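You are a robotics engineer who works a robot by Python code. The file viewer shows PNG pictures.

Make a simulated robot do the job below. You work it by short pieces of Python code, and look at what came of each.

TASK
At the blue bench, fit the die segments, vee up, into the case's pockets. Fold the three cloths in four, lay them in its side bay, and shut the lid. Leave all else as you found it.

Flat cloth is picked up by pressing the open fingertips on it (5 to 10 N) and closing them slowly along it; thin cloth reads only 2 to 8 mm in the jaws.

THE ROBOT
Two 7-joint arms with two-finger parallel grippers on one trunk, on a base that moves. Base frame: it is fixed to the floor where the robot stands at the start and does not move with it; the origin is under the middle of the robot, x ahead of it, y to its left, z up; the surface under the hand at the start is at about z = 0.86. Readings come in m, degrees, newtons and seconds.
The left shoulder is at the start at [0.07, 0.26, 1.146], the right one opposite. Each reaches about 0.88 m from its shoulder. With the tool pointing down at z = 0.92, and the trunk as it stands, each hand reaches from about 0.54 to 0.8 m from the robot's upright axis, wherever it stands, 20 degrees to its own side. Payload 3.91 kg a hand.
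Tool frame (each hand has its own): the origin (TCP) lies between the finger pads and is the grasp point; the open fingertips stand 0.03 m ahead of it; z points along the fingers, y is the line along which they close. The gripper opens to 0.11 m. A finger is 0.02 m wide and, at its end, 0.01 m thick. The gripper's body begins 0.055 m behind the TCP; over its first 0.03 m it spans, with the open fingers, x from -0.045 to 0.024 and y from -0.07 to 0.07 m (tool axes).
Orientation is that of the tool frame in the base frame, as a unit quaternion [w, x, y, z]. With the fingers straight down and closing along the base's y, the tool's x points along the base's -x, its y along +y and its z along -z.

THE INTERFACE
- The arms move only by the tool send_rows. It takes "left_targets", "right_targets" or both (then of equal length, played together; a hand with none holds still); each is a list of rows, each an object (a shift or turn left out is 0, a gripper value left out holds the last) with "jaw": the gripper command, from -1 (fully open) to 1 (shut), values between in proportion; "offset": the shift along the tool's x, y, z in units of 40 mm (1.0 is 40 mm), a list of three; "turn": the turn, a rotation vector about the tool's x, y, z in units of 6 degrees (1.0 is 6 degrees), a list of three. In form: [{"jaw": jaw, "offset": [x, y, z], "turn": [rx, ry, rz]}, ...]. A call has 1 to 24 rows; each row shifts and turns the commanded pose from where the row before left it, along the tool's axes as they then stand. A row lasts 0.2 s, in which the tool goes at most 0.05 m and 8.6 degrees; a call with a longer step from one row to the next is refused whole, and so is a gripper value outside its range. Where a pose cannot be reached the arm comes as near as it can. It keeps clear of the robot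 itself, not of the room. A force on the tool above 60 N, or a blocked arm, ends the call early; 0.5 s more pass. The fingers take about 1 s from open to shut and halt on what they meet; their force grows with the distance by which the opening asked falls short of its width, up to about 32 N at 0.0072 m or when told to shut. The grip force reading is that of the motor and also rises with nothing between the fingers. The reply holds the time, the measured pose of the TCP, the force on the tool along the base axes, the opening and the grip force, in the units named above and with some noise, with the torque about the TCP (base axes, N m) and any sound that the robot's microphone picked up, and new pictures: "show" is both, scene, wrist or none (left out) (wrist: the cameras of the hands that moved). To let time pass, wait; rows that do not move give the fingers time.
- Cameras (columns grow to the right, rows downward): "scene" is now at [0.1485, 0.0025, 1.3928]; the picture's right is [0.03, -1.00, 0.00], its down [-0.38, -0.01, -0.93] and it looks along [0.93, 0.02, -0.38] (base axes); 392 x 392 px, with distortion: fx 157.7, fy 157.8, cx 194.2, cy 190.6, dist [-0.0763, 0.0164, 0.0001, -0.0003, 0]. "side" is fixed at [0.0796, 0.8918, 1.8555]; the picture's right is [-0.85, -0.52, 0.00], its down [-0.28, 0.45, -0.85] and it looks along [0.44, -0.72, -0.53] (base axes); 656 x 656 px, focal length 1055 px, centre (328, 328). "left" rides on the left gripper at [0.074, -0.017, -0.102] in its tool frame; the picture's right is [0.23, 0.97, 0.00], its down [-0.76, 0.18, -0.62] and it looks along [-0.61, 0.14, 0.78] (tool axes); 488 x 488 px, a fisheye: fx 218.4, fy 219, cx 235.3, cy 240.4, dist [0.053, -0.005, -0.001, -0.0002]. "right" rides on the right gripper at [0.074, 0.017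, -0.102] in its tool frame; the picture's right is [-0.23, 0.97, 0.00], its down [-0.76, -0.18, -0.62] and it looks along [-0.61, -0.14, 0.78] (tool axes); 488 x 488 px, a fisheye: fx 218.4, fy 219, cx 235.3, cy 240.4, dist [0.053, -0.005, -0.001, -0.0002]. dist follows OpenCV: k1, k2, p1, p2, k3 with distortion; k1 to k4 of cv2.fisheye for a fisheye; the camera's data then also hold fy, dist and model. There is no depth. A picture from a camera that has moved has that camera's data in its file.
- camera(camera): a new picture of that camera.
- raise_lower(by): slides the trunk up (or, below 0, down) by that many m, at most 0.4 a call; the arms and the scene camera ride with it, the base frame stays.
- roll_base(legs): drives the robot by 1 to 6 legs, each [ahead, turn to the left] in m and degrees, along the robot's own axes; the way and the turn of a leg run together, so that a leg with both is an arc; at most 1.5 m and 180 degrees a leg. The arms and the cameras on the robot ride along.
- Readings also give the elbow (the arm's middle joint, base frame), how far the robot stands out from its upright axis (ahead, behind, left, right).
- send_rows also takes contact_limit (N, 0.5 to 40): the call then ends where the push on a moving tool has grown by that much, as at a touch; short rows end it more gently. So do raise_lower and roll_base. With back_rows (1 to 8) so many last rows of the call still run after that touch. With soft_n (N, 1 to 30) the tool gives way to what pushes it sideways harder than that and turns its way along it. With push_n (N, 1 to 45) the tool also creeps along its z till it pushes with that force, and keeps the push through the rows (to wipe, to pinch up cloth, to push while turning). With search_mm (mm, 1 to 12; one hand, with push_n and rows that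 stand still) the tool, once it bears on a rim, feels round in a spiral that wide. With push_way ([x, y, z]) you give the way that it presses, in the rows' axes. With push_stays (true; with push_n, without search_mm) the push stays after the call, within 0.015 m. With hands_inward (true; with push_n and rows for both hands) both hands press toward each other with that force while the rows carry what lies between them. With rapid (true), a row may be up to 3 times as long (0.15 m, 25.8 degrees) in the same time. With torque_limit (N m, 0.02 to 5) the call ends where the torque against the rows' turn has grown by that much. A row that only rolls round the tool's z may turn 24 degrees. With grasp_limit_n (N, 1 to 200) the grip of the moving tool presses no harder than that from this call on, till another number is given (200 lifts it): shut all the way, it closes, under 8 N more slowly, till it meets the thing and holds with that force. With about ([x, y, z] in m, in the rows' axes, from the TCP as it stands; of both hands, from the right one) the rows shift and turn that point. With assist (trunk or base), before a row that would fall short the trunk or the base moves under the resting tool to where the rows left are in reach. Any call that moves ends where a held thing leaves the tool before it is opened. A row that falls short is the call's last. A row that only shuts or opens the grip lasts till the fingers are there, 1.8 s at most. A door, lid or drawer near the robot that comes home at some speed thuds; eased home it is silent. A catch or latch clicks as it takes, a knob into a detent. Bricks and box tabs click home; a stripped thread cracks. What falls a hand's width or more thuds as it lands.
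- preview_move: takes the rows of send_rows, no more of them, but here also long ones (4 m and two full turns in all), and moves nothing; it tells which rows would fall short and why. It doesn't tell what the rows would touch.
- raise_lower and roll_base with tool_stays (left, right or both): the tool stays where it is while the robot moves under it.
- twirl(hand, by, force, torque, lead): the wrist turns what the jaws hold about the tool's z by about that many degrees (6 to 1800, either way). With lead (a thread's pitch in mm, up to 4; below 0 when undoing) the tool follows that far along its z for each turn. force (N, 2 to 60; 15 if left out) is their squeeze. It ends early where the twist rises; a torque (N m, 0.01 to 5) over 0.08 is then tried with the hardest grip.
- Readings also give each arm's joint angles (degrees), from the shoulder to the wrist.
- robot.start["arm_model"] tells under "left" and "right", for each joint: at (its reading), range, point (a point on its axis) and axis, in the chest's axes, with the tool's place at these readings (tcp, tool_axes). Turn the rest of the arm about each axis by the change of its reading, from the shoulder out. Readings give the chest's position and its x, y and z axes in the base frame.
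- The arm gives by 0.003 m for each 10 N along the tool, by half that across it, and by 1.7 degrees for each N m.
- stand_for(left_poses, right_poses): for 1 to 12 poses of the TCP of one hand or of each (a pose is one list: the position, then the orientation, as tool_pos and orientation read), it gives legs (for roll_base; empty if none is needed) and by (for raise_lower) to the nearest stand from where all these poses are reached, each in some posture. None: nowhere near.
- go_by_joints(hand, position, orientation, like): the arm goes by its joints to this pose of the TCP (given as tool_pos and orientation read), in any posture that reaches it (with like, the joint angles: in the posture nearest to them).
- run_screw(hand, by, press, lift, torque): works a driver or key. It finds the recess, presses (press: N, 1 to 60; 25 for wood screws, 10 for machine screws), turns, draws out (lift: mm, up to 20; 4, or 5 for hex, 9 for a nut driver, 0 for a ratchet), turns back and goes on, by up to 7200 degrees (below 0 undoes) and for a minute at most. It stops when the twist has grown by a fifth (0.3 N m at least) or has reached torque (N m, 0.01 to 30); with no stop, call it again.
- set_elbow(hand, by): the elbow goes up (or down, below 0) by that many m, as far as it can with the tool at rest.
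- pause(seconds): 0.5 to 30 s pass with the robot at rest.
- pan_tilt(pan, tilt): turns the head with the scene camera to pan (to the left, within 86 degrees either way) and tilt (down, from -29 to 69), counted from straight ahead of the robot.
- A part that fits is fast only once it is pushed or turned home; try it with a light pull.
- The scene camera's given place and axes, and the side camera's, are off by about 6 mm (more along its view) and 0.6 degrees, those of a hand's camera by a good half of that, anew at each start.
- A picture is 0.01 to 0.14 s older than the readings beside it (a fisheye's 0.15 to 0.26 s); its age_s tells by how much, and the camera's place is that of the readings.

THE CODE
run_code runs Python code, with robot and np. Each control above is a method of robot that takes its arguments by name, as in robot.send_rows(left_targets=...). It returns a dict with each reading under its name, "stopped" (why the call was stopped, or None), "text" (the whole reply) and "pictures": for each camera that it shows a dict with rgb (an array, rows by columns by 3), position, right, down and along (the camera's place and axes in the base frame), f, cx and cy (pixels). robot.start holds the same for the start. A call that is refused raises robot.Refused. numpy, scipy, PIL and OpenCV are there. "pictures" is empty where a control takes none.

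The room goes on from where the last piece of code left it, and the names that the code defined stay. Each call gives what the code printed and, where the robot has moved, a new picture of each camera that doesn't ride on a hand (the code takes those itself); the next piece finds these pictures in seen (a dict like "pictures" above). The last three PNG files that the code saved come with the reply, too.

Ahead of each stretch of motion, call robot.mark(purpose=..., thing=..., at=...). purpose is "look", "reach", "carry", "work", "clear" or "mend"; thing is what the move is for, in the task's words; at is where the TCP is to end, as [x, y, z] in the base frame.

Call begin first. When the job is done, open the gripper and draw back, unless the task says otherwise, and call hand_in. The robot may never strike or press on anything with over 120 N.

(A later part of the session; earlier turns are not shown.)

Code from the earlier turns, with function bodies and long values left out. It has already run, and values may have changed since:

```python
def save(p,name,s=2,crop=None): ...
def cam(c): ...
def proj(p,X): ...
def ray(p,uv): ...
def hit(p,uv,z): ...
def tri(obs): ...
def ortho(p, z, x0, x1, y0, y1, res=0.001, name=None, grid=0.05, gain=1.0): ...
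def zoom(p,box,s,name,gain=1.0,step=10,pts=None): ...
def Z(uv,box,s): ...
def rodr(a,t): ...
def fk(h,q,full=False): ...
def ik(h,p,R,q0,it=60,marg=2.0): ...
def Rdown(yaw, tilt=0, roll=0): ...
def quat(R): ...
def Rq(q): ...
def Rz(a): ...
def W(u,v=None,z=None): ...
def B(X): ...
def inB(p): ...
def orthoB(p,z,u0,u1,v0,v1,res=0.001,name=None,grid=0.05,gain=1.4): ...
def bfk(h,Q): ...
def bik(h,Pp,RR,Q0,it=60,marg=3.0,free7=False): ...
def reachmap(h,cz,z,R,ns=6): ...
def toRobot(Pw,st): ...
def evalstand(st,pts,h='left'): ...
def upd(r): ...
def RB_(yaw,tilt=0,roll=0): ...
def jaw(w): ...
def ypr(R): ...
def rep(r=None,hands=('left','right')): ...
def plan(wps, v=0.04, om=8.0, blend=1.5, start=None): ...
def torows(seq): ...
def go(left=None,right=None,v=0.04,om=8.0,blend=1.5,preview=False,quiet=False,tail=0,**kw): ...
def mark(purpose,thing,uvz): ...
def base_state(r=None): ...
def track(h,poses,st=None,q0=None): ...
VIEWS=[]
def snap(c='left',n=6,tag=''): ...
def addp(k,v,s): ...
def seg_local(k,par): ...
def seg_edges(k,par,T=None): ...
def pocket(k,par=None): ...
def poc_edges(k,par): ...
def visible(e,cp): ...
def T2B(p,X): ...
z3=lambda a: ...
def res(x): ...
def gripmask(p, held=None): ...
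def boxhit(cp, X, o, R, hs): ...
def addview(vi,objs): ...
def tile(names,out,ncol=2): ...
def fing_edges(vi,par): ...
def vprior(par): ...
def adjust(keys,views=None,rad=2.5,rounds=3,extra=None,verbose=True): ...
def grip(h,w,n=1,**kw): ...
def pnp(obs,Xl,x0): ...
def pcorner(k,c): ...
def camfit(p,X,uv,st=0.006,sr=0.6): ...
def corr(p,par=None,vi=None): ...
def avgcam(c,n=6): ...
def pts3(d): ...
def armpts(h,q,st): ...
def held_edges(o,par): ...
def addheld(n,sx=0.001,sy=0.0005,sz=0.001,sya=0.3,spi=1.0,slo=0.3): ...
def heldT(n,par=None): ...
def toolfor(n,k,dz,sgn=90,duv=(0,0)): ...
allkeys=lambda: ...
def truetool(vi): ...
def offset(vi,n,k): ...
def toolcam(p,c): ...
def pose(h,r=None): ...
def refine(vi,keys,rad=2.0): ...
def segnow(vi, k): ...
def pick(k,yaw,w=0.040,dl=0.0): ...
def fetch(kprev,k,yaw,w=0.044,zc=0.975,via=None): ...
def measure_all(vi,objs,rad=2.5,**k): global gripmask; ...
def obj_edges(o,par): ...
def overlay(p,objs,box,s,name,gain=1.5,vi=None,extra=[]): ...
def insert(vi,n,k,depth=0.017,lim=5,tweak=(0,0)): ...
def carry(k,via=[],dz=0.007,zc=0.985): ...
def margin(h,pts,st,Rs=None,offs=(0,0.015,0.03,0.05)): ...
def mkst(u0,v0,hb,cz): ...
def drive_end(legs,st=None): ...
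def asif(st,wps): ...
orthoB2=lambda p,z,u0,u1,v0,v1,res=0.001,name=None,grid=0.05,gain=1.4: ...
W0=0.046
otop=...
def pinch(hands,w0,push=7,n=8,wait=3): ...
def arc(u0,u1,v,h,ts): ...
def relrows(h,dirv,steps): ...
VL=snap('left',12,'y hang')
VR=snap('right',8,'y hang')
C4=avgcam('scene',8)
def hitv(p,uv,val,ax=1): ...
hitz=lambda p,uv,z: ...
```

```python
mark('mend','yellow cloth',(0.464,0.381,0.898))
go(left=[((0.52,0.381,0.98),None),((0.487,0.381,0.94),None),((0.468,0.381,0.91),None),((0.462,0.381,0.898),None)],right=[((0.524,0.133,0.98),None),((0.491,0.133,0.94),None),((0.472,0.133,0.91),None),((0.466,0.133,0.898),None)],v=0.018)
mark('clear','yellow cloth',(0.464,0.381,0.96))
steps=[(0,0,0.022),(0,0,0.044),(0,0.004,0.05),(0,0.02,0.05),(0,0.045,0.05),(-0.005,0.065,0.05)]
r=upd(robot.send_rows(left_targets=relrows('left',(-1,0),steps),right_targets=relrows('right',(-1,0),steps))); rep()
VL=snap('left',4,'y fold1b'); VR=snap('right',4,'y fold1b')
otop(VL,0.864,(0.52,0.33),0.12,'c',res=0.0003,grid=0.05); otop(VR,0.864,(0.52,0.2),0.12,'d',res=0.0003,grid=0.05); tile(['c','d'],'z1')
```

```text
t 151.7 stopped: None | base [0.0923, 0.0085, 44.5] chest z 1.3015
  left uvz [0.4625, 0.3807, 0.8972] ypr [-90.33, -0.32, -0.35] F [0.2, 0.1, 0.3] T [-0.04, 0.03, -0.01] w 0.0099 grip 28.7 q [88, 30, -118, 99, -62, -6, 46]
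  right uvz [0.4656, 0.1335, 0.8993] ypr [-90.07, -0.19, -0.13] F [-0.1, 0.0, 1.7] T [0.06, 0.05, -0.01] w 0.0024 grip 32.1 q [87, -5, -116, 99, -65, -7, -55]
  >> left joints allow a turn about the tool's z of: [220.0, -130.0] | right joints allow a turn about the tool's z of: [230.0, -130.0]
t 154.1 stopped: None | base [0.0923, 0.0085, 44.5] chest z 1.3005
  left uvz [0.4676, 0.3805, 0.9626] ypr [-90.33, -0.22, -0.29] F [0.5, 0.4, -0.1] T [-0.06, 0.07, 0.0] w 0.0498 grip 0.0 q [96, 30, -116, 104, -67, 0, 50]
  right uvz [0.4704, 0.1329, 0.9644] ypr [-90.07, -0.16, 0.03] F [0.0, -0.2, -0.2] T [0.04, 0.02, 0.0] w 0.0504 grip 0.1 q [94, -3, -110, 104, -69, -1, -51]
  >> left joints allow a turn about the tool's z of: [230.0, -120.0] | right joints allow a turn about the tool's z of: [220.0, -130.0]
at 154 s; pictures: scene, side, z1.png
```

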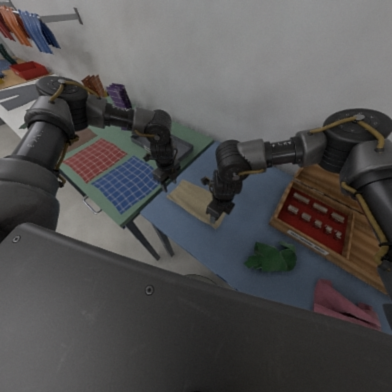

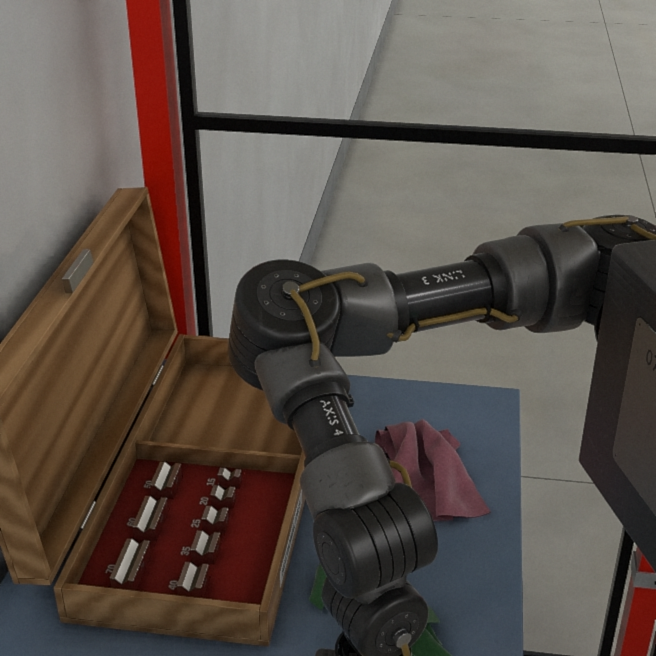

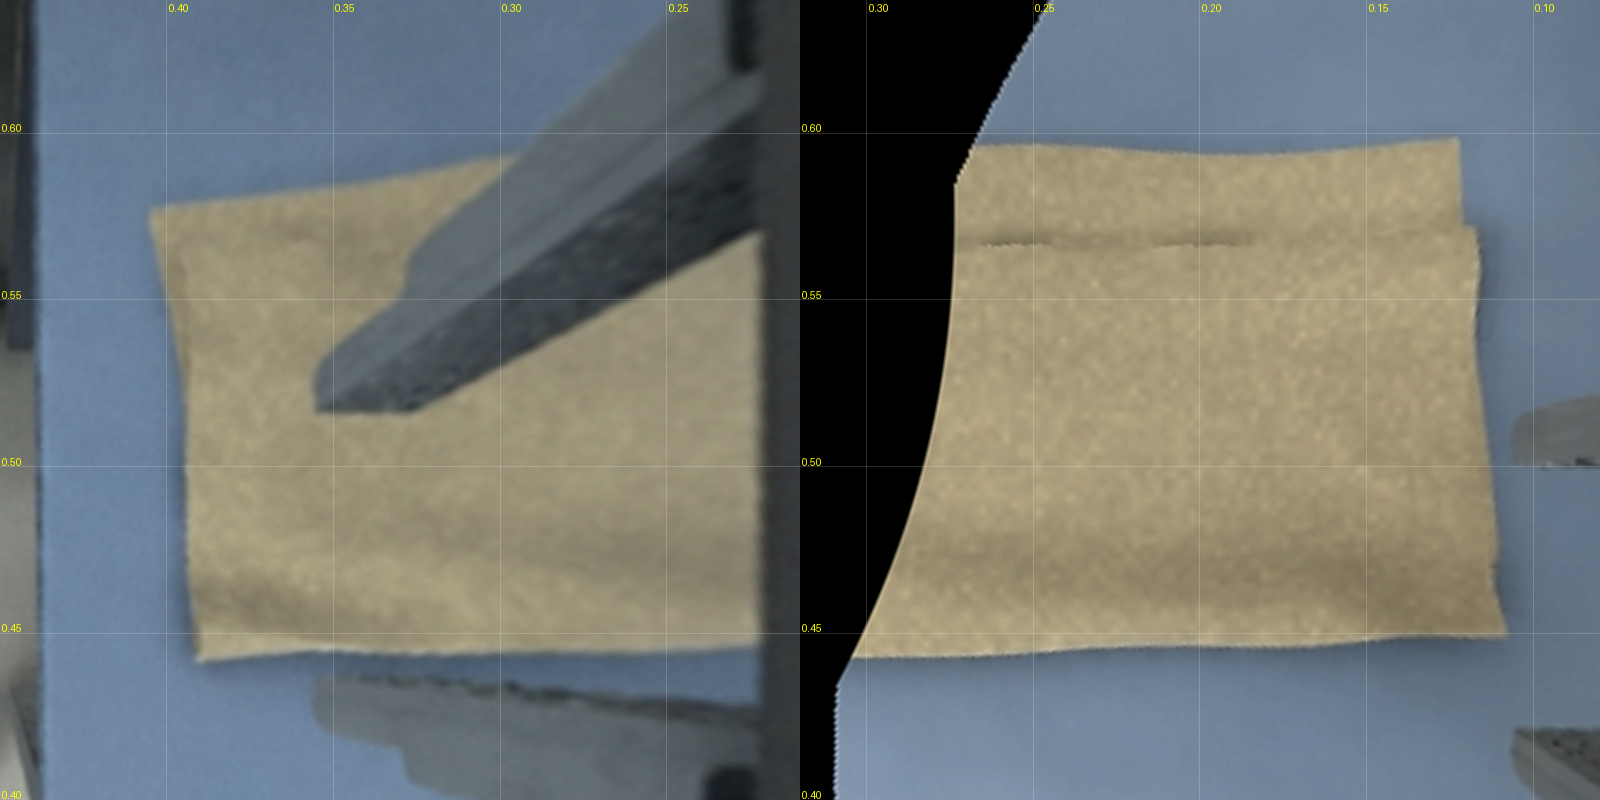

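```python
def vw(tag,c): return [v for v in VIEWS if v['tag']==tag and v['cam']==c][-1]
otop(vw('y foldpress','left'),0.864,(0.53,0.37),0.09,'a',res=0.0003,grid=0.02); otop(vw('y pinch2','left'),0.864,(0.53,0.37),0.09,'c',res=0.0003,grid=0.02)
otop(vw('y foldpress','right'),0.864,(0.53,0.17),0.09,'b',res=0.0003,grid=0.02); otop(vw('y pinch2','right'),0.864,(0.53,0.17),0.09,'d',res=0.0003,grid=0.02); tile(['a','b','c','d'],'z1')
VL=snap('left',10,'y fold1b'); zoom(VL,(170,130,370,290),7,'z2',1.5,20)
```

```text
at 154 s; pictures: z1.png, z2.png
```

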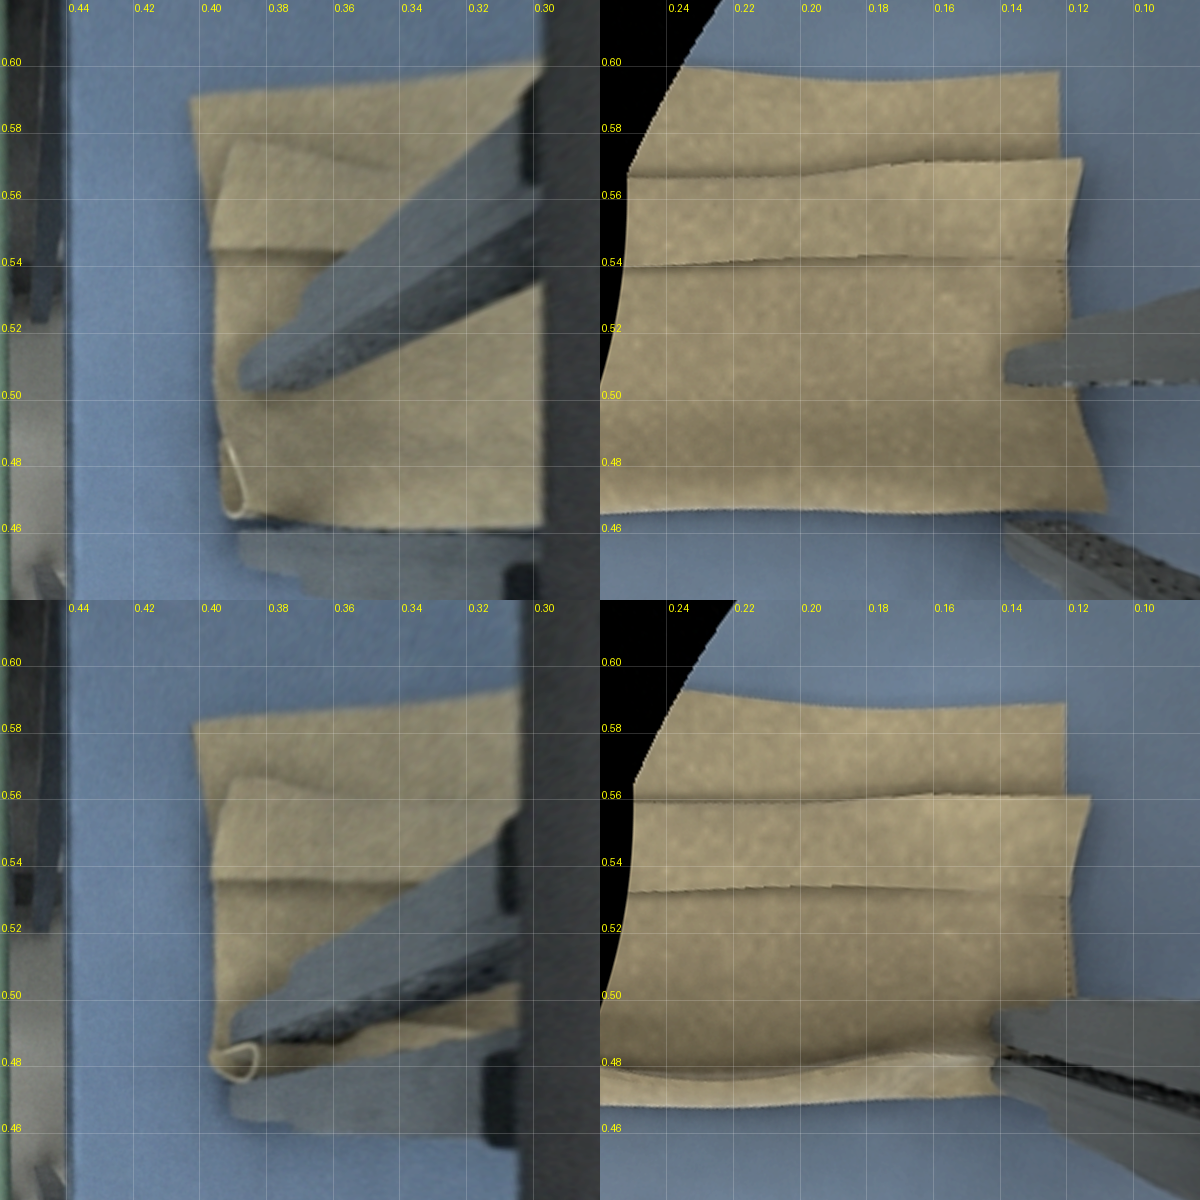

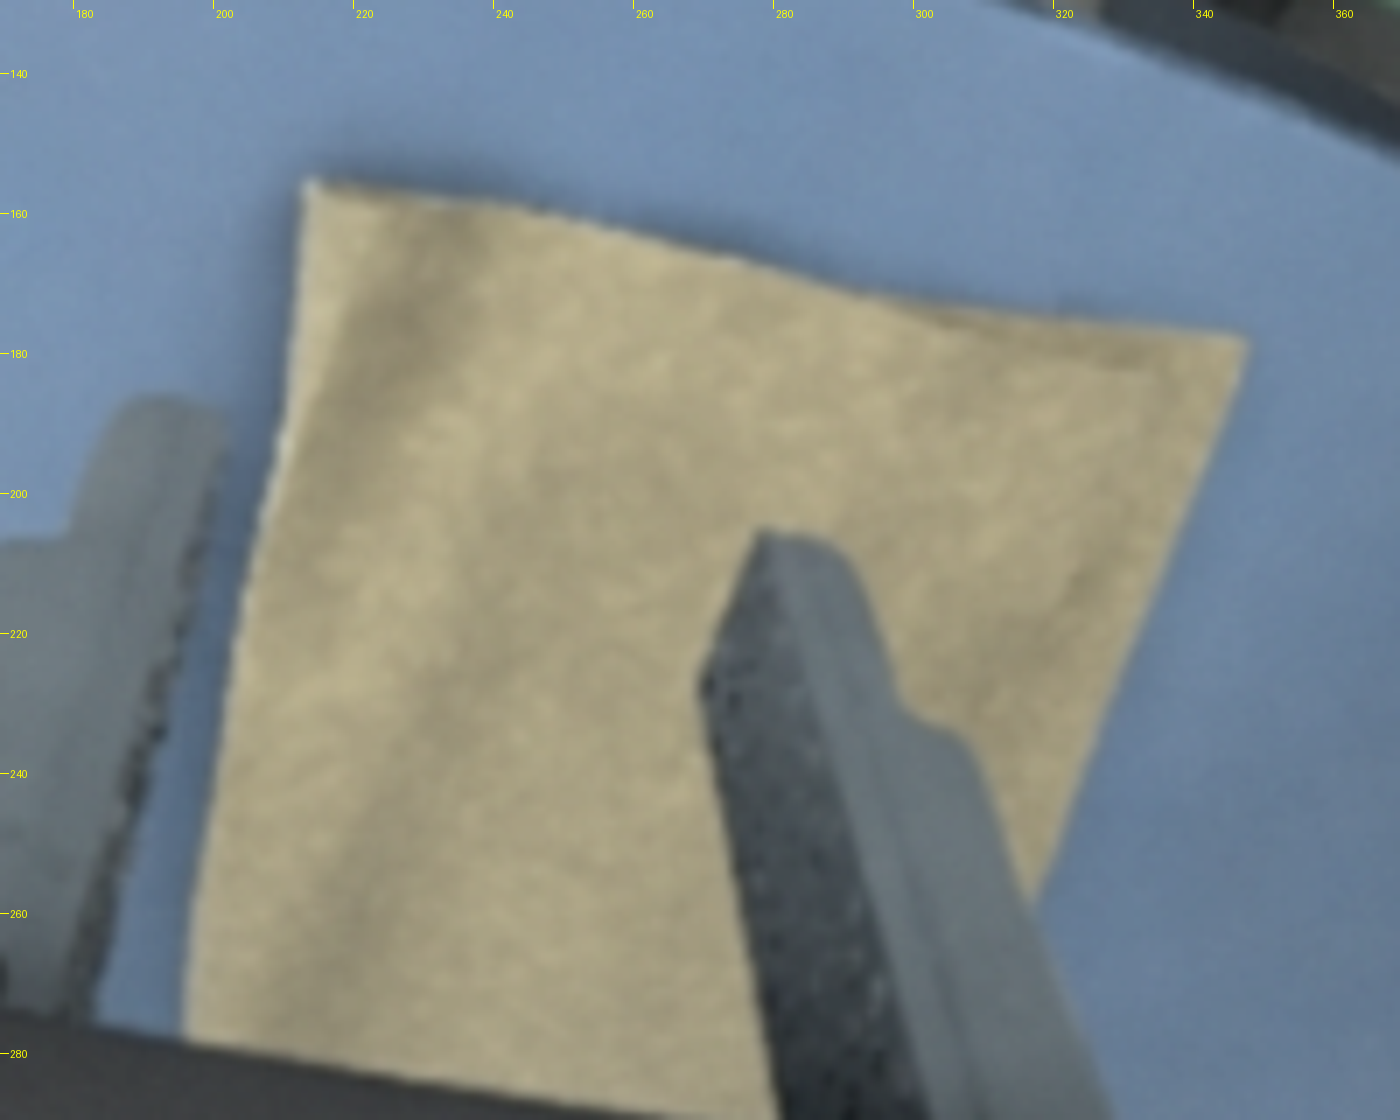

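```python
st=base_state(); print(B([st[0],st[1],0]),st)
pts=[(0.50,0.258,0.892),(0.51,0.258,0.892),(0.51,0.258,1.05),(0.49,0.258,0.892)]
for dh in (0,4,8,12):
    s2=(st[0],st[1],st[2]+dh,st[3])
    G,a,Q=margin('right',pts,s2,[RB_(180)]*4,offs=(0,0.01,0.02,0.03)); G2,a2,Q2=margin('right',[(0.69,-0.47,0.91),(0.80,-0.47,1.04),(0.74,-0.55,0.91),(0.74,-0.56,1.04),(0.74,-0.42,0.91)],s2)
    print(dh,a,Q[0].round(),a2)
go(left=[((0.46,0.42,1.02),RB_(-90))],right=[((0.508,0.258,0.94),RB_(-180)),((0.508,0.258,0.892),None),((0.508,0.258,1.05),None)][:1],preview=True)
```

```text
[ 0.09141718 -0.02650112  0.        ] (0.0946, 0.0105, np.float64(44.586758013459594), 1.3005)
0 [1 1 2 1] [ 76. -20. -99.  52. -78.  -8.   4.] [4 3 4 4 4]
4 [4 4 4 4] [  90.  -19. -128.   69.  -54.   13.   28.] [4 4 4 4 4]
8 [4 4 4 4] [  91.  -13. -127.   75.  -54.   10.   31.] [4 4 4 4 4]
12 [4 4 4 4] [  91.   -8. -126.   80.  -54.    7.   34.] [4 3 4 4 4]
13 rows; every row is in reach
at 154 s; pictures: scene, side
```

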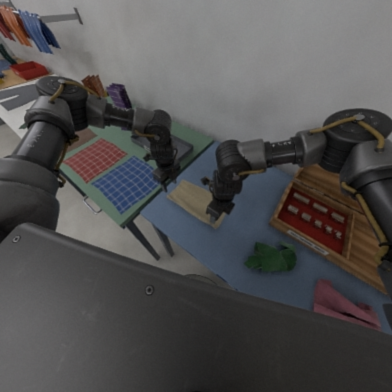

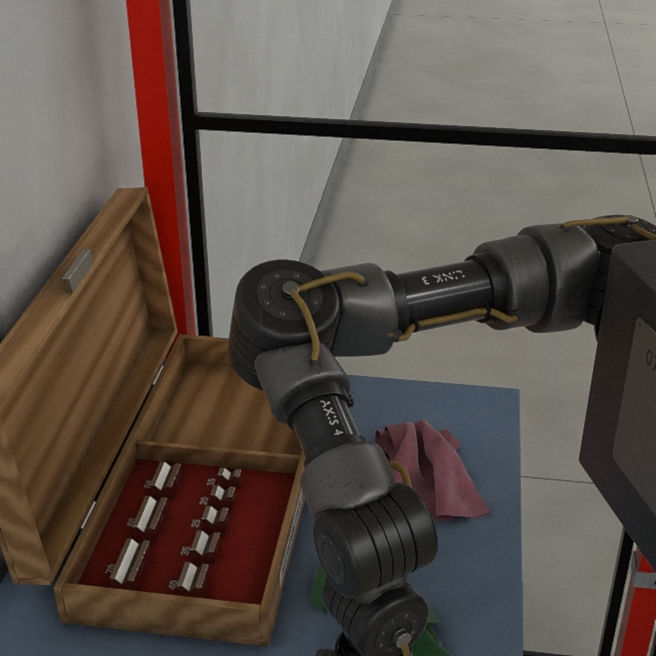

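```python
W2=0.052
wr=[((0.508,0.256,0.935),RB_(-178),W2),((0.508,0.256,0.898),None,W2,0.015)]
wl=[((0.45,0.44,1.09),RB_(-90),W0),((0.45,0.445,1.10),None)]
r=go(left=wl+[(None,None),(None,None)],right=wr+[((0.508,0.256,0.891),None),((0.508,0.256,1.06),None)],preview=True)
if 'every row is in reach' in r['text']:
    mark('reach','yellow cloth',(0.508,0.256,0.893))
    go(left=wl,right=wr)
    VR0=snap('right',2,'y mid press')
    mark('work','yellow cloth',(0.508,0.256,0.893))
    pinch(['right'],W2,push=7,n=9,wait=3)
    VL=snap('left',3,'y pinch3'); VR=snap('right',3,'y pinch3')
    zoom(VR0,(60,60,420,300),2,'a',1.4,0); zoom(VR,(60,60,420,300),2,'b',1.4,0); tile(['a','b'],'z1'); zoom(VL,(100,100,400,300),4,'z2',1.4,20)
```

```text
20 rows; every row is in reach
t 157.6 stopped: None | base [0.0923, 0.0086, 44.5] chest z 1.2997
  left uvz [0.4496, 0.4455, 1.0994] ypr [-89.82, -0.1, -0.06] F [0.5, 0.3, -0.3] T [-0.04, 0.05, -0.01] w 0.0459 grip 0.1 q [116, 39, -120, 108, -72, 16, 44]
  right uvz [0.5086, 0.2564, 0.8985] ypr [-177.68, 0.45, -0.1] F [0.6, -0.2, -0.2] T [0.04, 0.08, 0.0] w 0.0504 grip 0.0 q [83, -21, -114, 57, -68, 6, 10]
  >> left joints allow a turn about the tool's z of: [220.0, -130.0] | right joints allow a turn about the tool's z of: [170.0, -190.0]
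t 165.8 stopped: None | base [0.0923, 0.0086, 44.5] chest z 1.2997
  right uvz [0.5083, 0.2565, 0.8927] ypr [-177.9, -0.0, 0.0] F [-0.2, -0.8, 7.8] T [-0.01, -0.05, 0.0] w 0.0077 grip 27.9 q [83, -21, -114, 56, -68, 6, 10]
  >> right joints allow a turn about the tool's z of: [170.0, -190.0]
at 166 s; pictures: scene, side, z1.png, z2.png
```

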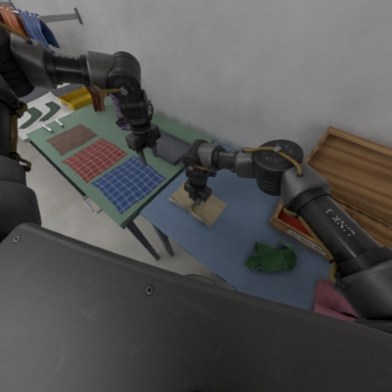

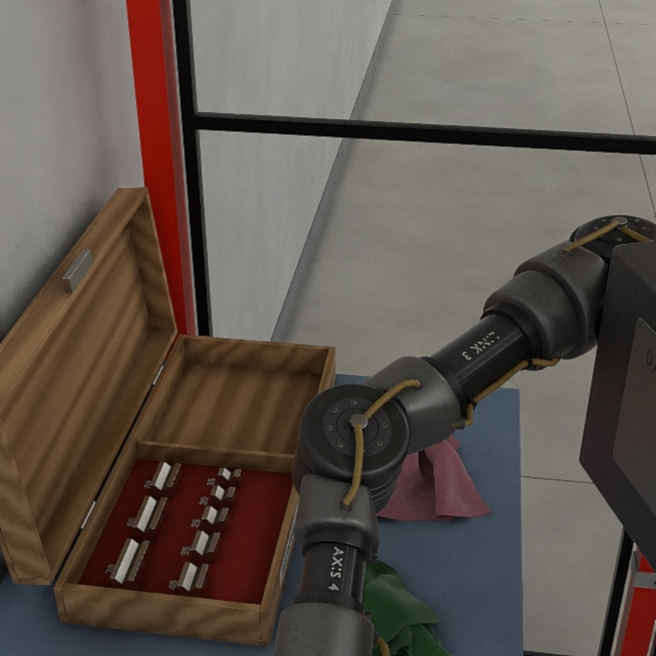

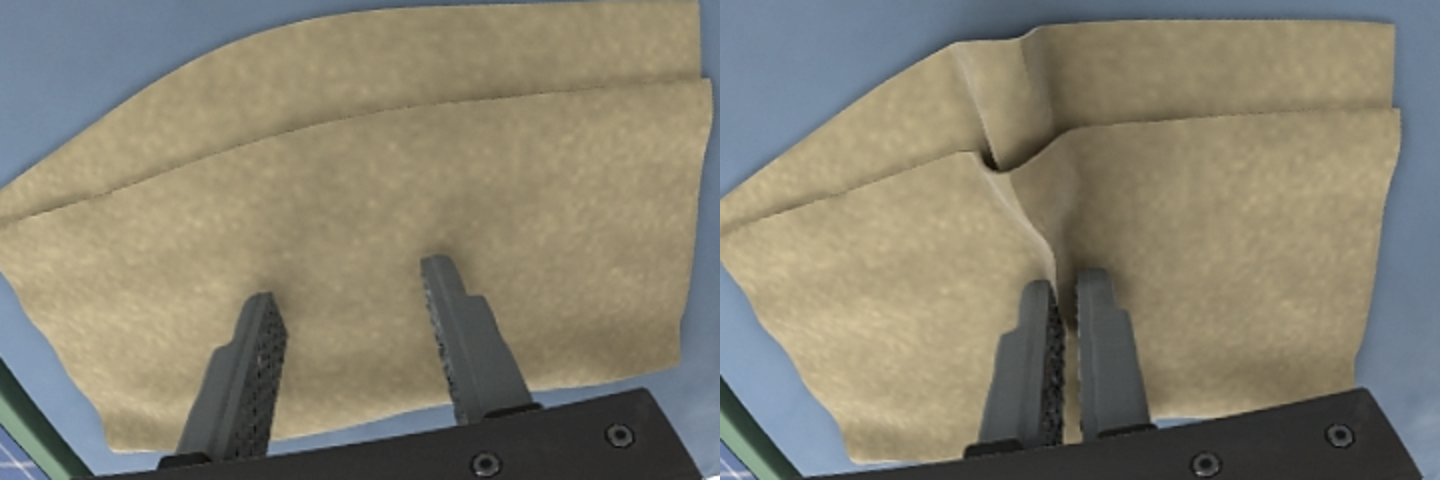

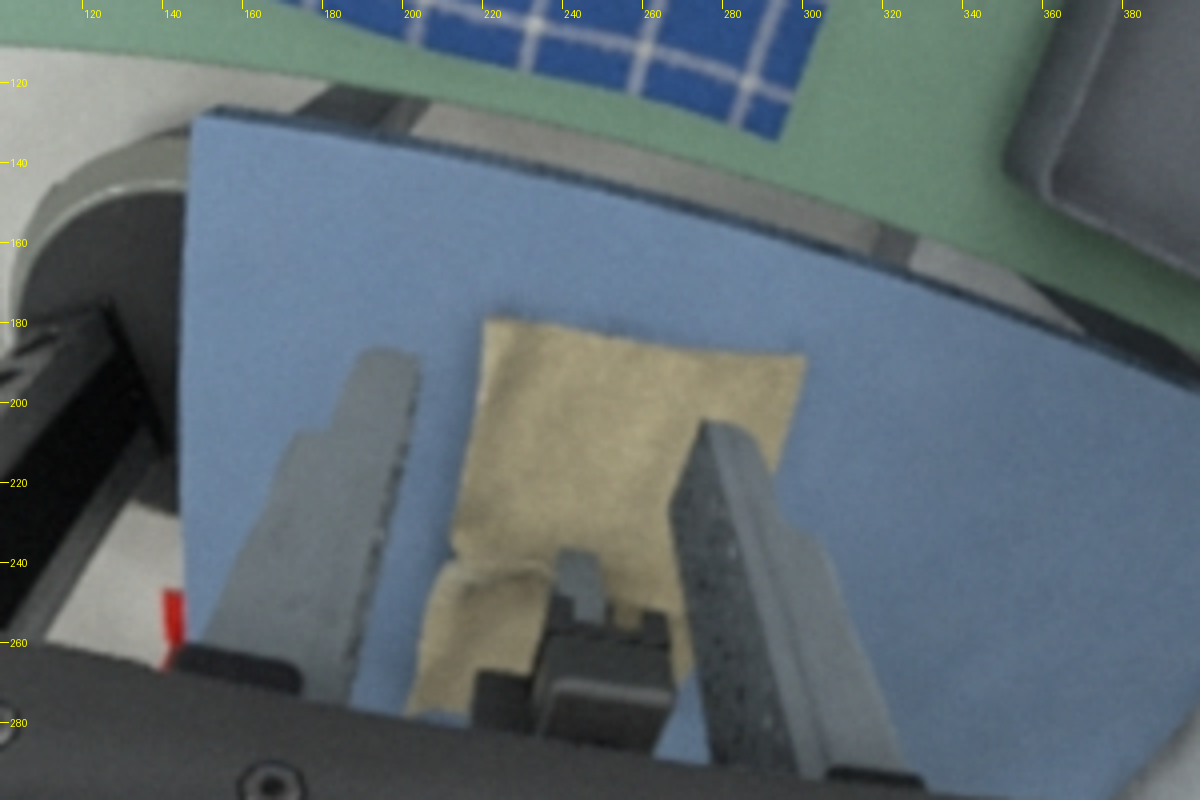

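```python
mark('work','yellow cloth',(0.508,0.25,1.07))
go(right=[((0.508,0.256,0.95),None,None,0.015),((0.508,0.25,1.07),None,None,0.02)])
VL=snap('left',4,'y lift'); VR=snap('right',4,'y lift'); C4=avgcam('scene',4)
zoom(VR,(140,60,340,280),4,'a',1.4,0); zoom(C4,(160,160,240,248),10,'b',1.7,0); tile(['a','b'],'z1'); zoom(VL,(140,160,340,300),5,'z2',1.4,20)
```

```text
t 168.7 stopped: None | base [0.0923, 0.0085, 44.5] chest z 1.3005
  right uvz [0.5096, 0.2502, 1.0675] ypr [-178.01, 0.38, 0.15] F [0.1, 0.1, -0.4] T [0.0, 0.01, -0.04] w 0.0034 grip 31.9 q [106, -17, -110, 73, -71, 22, 21]
  >> right joints allow a turn about the tool's z of: [150.0, -120.0]
at 170 s; pictures: scene, side, z1.png, z2.png
```

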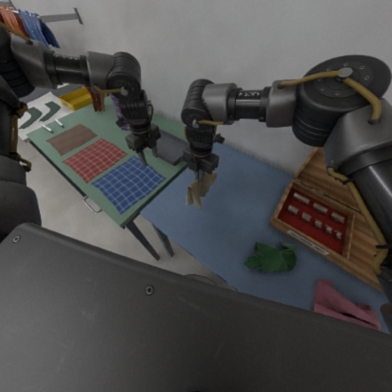

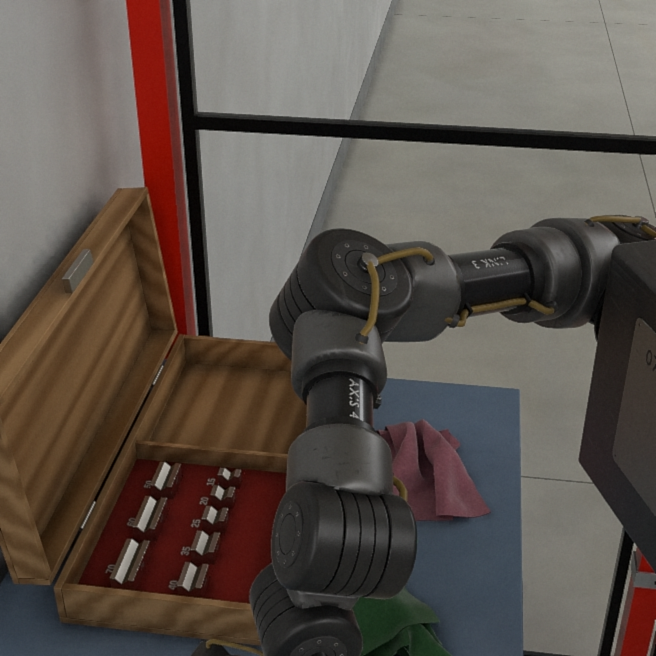

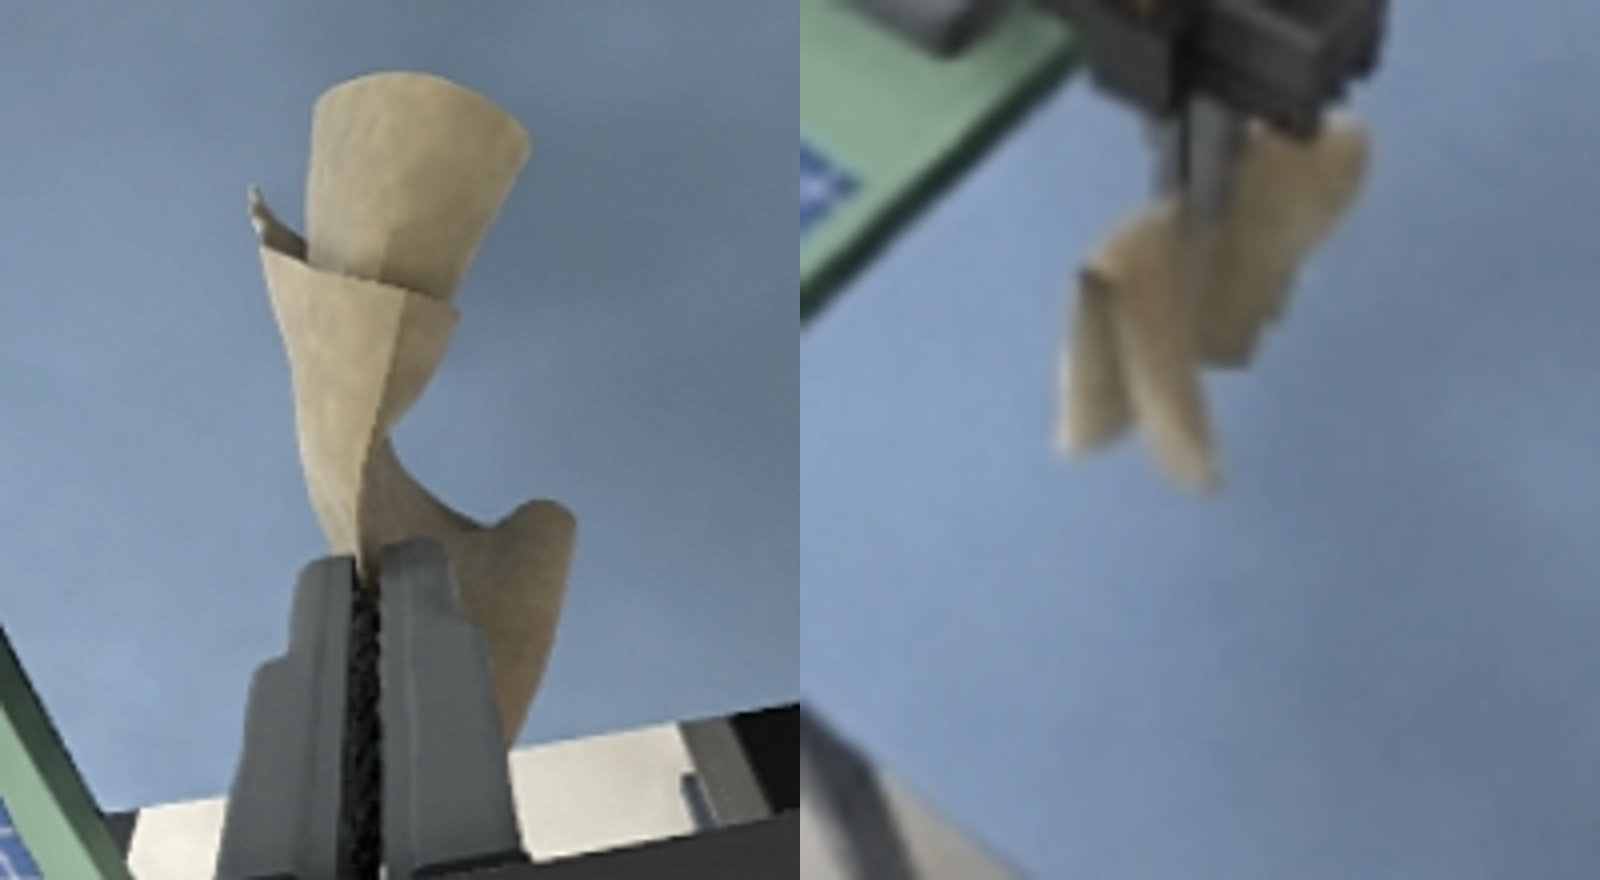

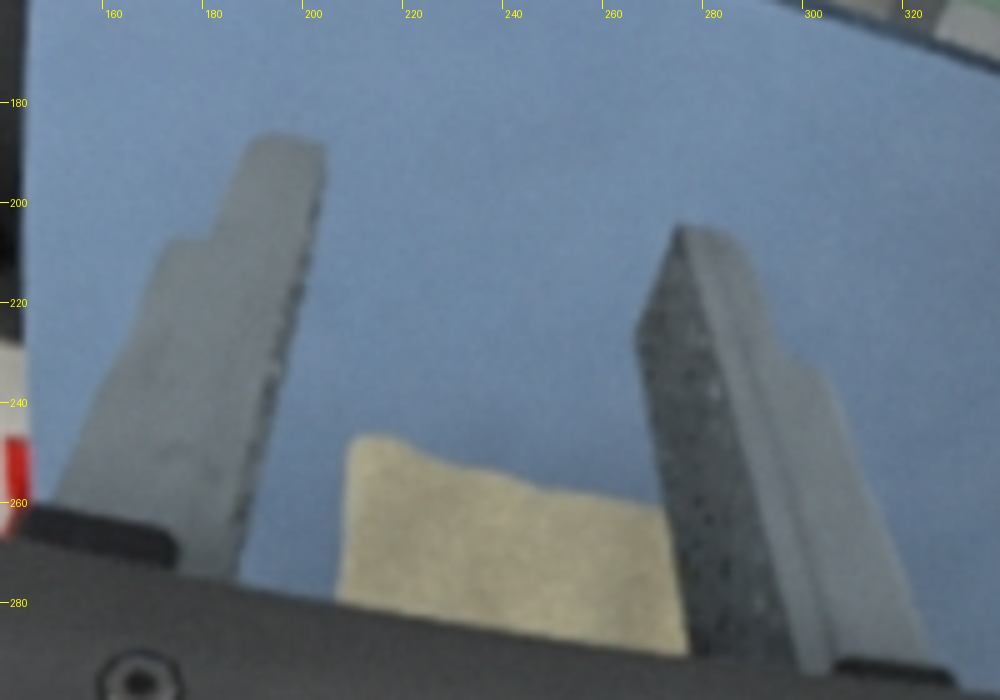

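```python
st=base_state(); p0=B(pose('right')[0])
way=[p0,np.array([0.56,0.0,1.10]),np.array([0.70,-0.35,1.10]),np.array([0.73,-0.572,1.10]),np.array([0.73,-0.572,1.045]),np.array([0.73,-0.43,0.91])]
ps=[(W(a+(b-a)*t),RB_(-180)) for a,b in zip(way[:-1],way[1:]) for t in np.linspace(0,1,5)[1:]]
o=track('right',ps)
for j in (3,7,11,15,19): print(o[j][0].round(),round(o[j][1],4),{a:b.round(2).tolist() for a,b in armpts('right',o[j][0],st).items()})
wr=[((0.53,0.17,1.10),RB_(-179)),((0.62,-0.12,1.10),RB_(-180)),((0.715,-0.42,1.10),None),((0.73,-0.56,1.095),None,None,0.03),((0.73,-0.572,1.05),None,None,0.015)]
r=go(right=wr+[((0.73,-0.43,0.91),None)],preview=True)
```

```text
[ 111.   23. -106.  121.  -74.   13.   29.] 0.0 {'elbow': [0.61, -0.23, 1.42], 'j5': [0.55, -0.01, 1.37], 'wrist': [0.56, -0.0, 1.29], 'cam': [0.63, -0.02, 1.2]}
[ 130.   66. -134.  102.  -81.   13.  -37.] 0.0 {'elbow': [0.52, -0.5, 1.39], 'j5': [0.69, -0.34, 1.37], 'wrist': [0.7, -0.35, 1.29], 'cam': [0.77, -0.37, 1.2]}
[ 129.   71. -144.   57.  -81.   19.  -86.] 0.0188 {'elbow': [0.5, -0.52, 1.37], 'j5': [0.73, -0.55, 1.35], 'wrist': [0.74, -0.57, 1.28], 'cam': [0.81, -0.59, 1.19]}
[ 124.   73. -144.   60.  -77.   18.  -83.] 0.0 {'elbow': [0.5, -0.53, 1.35], 'j5': [0.73, -0.55, 1.31], 'wrist': [0.73, -0.57, 1.24], 'cam': [0.8, -0.59, 1.15]}
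[ 100.   66. -137.   80.  -53.   10.  -52.] 0.0 {'elbow': [0.54, -0.49, 1.31], 'j5': [0.72, -0.42, 1.18], 'wrist': [0.73, -0.43, 1.1], 'cam': [0.8, -0.45, 1.01]}
32 rows; every row is in reach
at 170 s; pictures: scene, side
```

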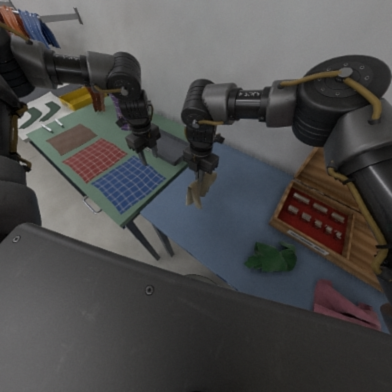

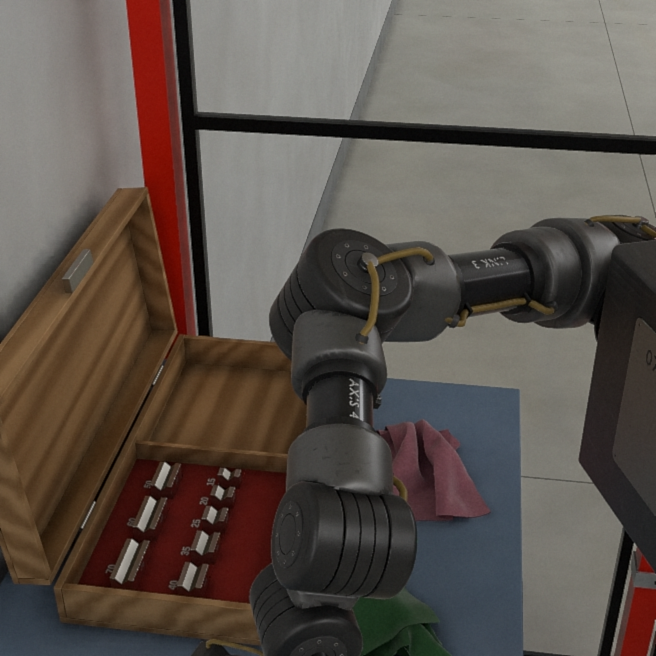

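```python
mark('carry','yellow cloth',(0.73,-0.43,0.91))
wr=[((0.53,0.17,1.10),RB_(-179)),((0.62,-0.12,1.10),RB_(-180)),((0.715,-0.42,1.098),None),((0.73,-0.53,1.08),None,None,0.03),((0.73,-0.572,1.05),None,None,0.015)]
go(right=wr,v=0.045)
VR=snap('right',3,'y bay'); S4=avgcam('side',3); C4=avgcam('scene',3)
zoom(VR,(60,0,420,300),3,'z1',1.5,20); zoom(S4,(130,230,350,480),4,'z2',1.5,20)
```

```text
t 177.5 stopped: None | base [0.0923, 0.0086, 44.5] chest z 1.2997
  right uvz [0.7307, -0.5708, 1.0455] ypr [-179.77, 0.02, -0.47] F [0.1, -0.1, -0.3] T [0.04, 0.02, -0.03] w 0.0034 grip 31.8 q [123, 74, -141, 59, -78, 18, -85]
  >> right joints allow a turn about the tool's z of: [260.0, -90.0]
at 179 s; pictures: scene, side, z1.png, z2.png
```

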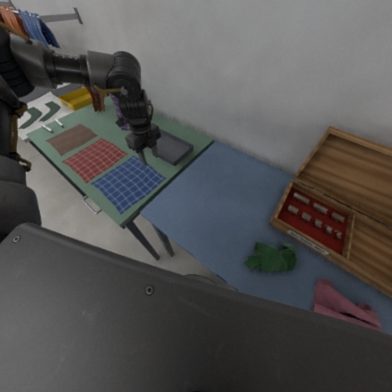

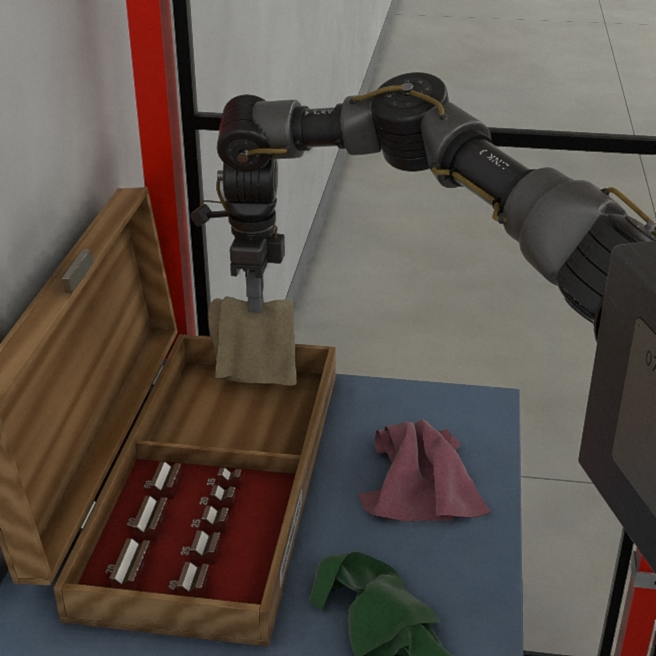

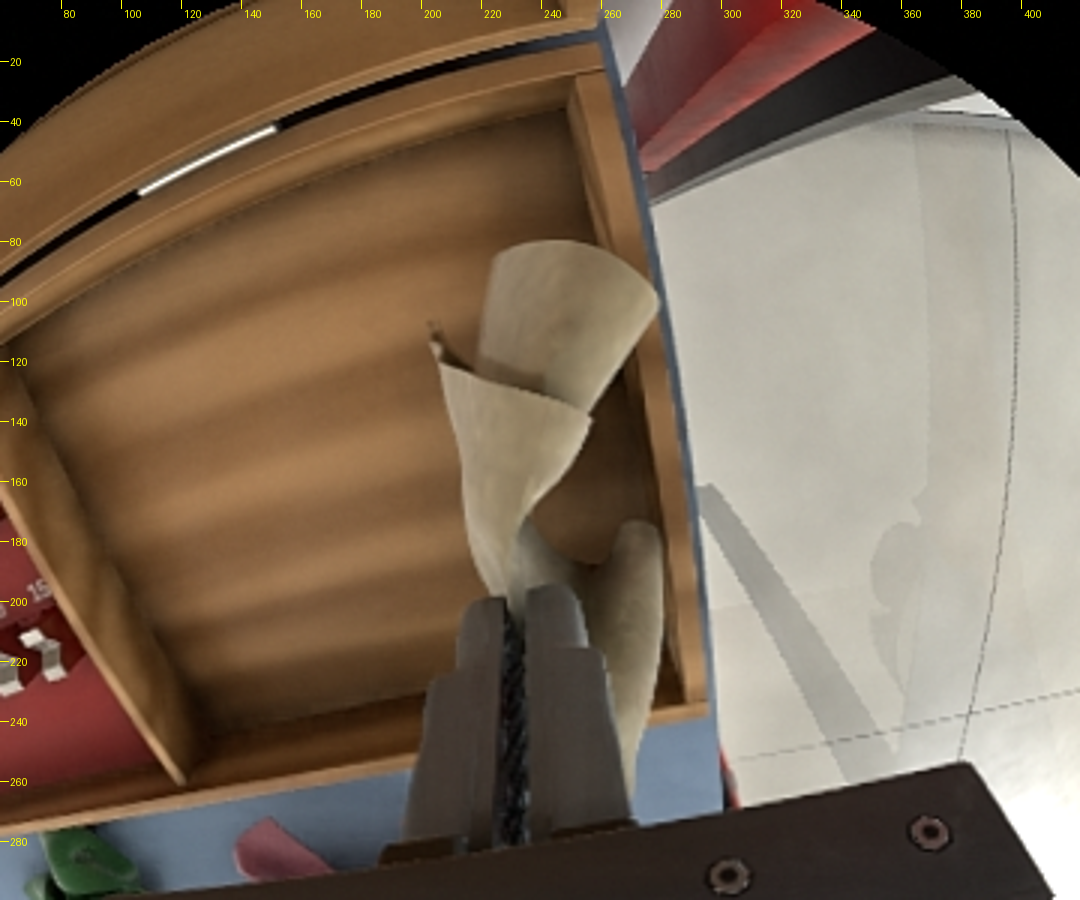

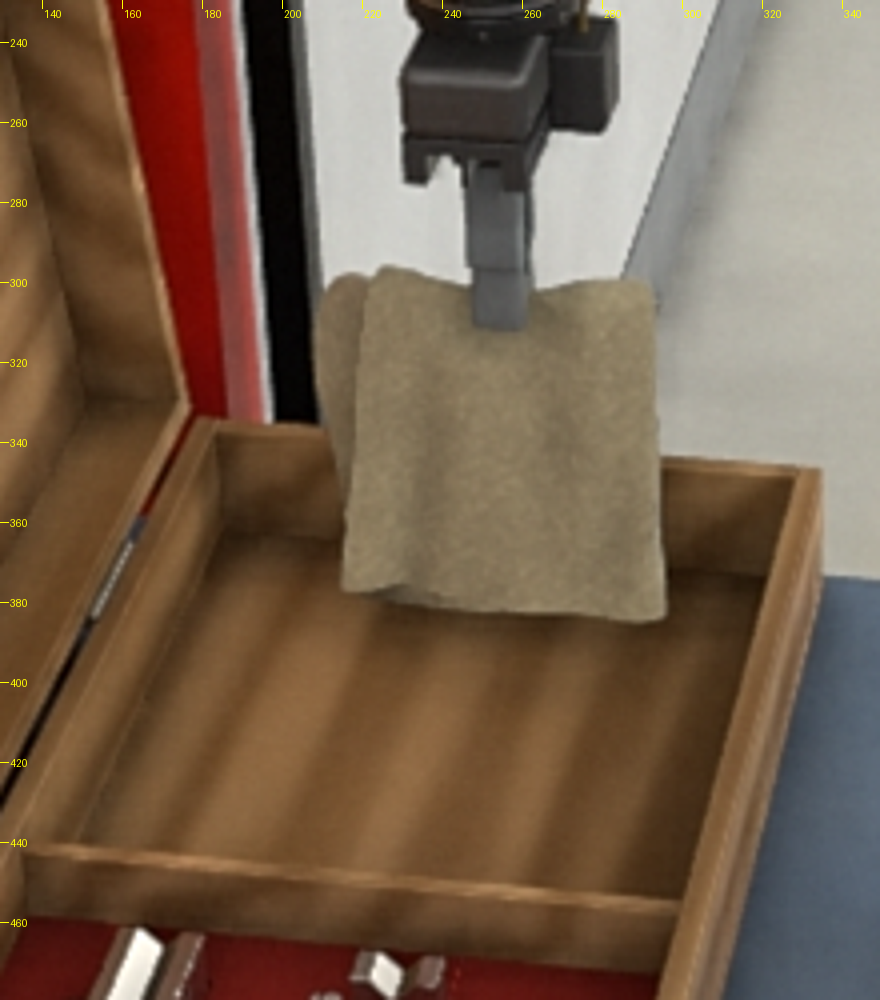

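```python
X,e=tri([(corr(VR),(203,107)),(corr(S4),(215,376))]); print(X.round(4),e)
print(hitv(S4,np.array((295.5,383.5)),X[1]).round(4))
print('bay floor corners',[hitz(VR,uv,0.872).round(3) for uv in [(248,36),(126,240)]],'rim',[hitz(VR,uv,0.921).round(3) for uv in [(249,25),(289,233),(120,261)]])
zt=B(pose('right')[0])[2]-(X[2]-0.873); print('touch at TCP z',zt)
def laypath(u,v0,v1,zt,z1,L):
    # shallow first, then an arc down
    pts=[(v0+0.008,zt+0.002),(v0+0.03,zt-0.008),(v0+0.055,zt-0.022),(v0+0.085,zt-0.045),(v1-0.03,zt-0.075),(v1-0.01,z1+0.015),(v1,z1)]
    return [((u,v,z),None) for v,z in pts]
go(right=laypath(0.73,-0.571,-0.428,zt,0.912,0.115),v=0.02)
VR=snap('right',3,'y laid'); S4=avgcam('side',3)
zoom(VR,(100,20,460,300),3,'z1',1.5,20); zoom(S4,(130,320,350,480),5,'z2',1.5,20)
```

```text
[ 0.7946 -0.5516  0.8994] [array([-0.8, -1.2]), array([ 1. , -0.2])]
[ 0.6662 -0.5516  0.8982]
bay floor corners [array([ 0.86 , -0.616,  0.872]), array([ 0.634, -0.357,  0.872])] rim [array([ 0.86 , -0.615,  0.921]), array([ 0.625, -0.619,  0.921]), array([ 0.63 , -0.364,  0.921])]
touch at TCP z 1.018278803831436
t 181.4 stopped: None | base [0.0923, 0.0085, 44.5] chest z 1.2987
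  right uvz [0.7311, -0.427, 0.9149] ypr [-179.77, -0.09, -0.45] F [0.2, -1.1, 4.3] T [-0.04, -0.02, -0.03] w 0.0035 grip 31.9 q [94, 68, -124, 79, -60, 7, -56]
  >> right joints allow a turn about the tool's z of: [230.0, -120.0]
at 182 s; pictures: scene, side, z1.png, z2.png
```

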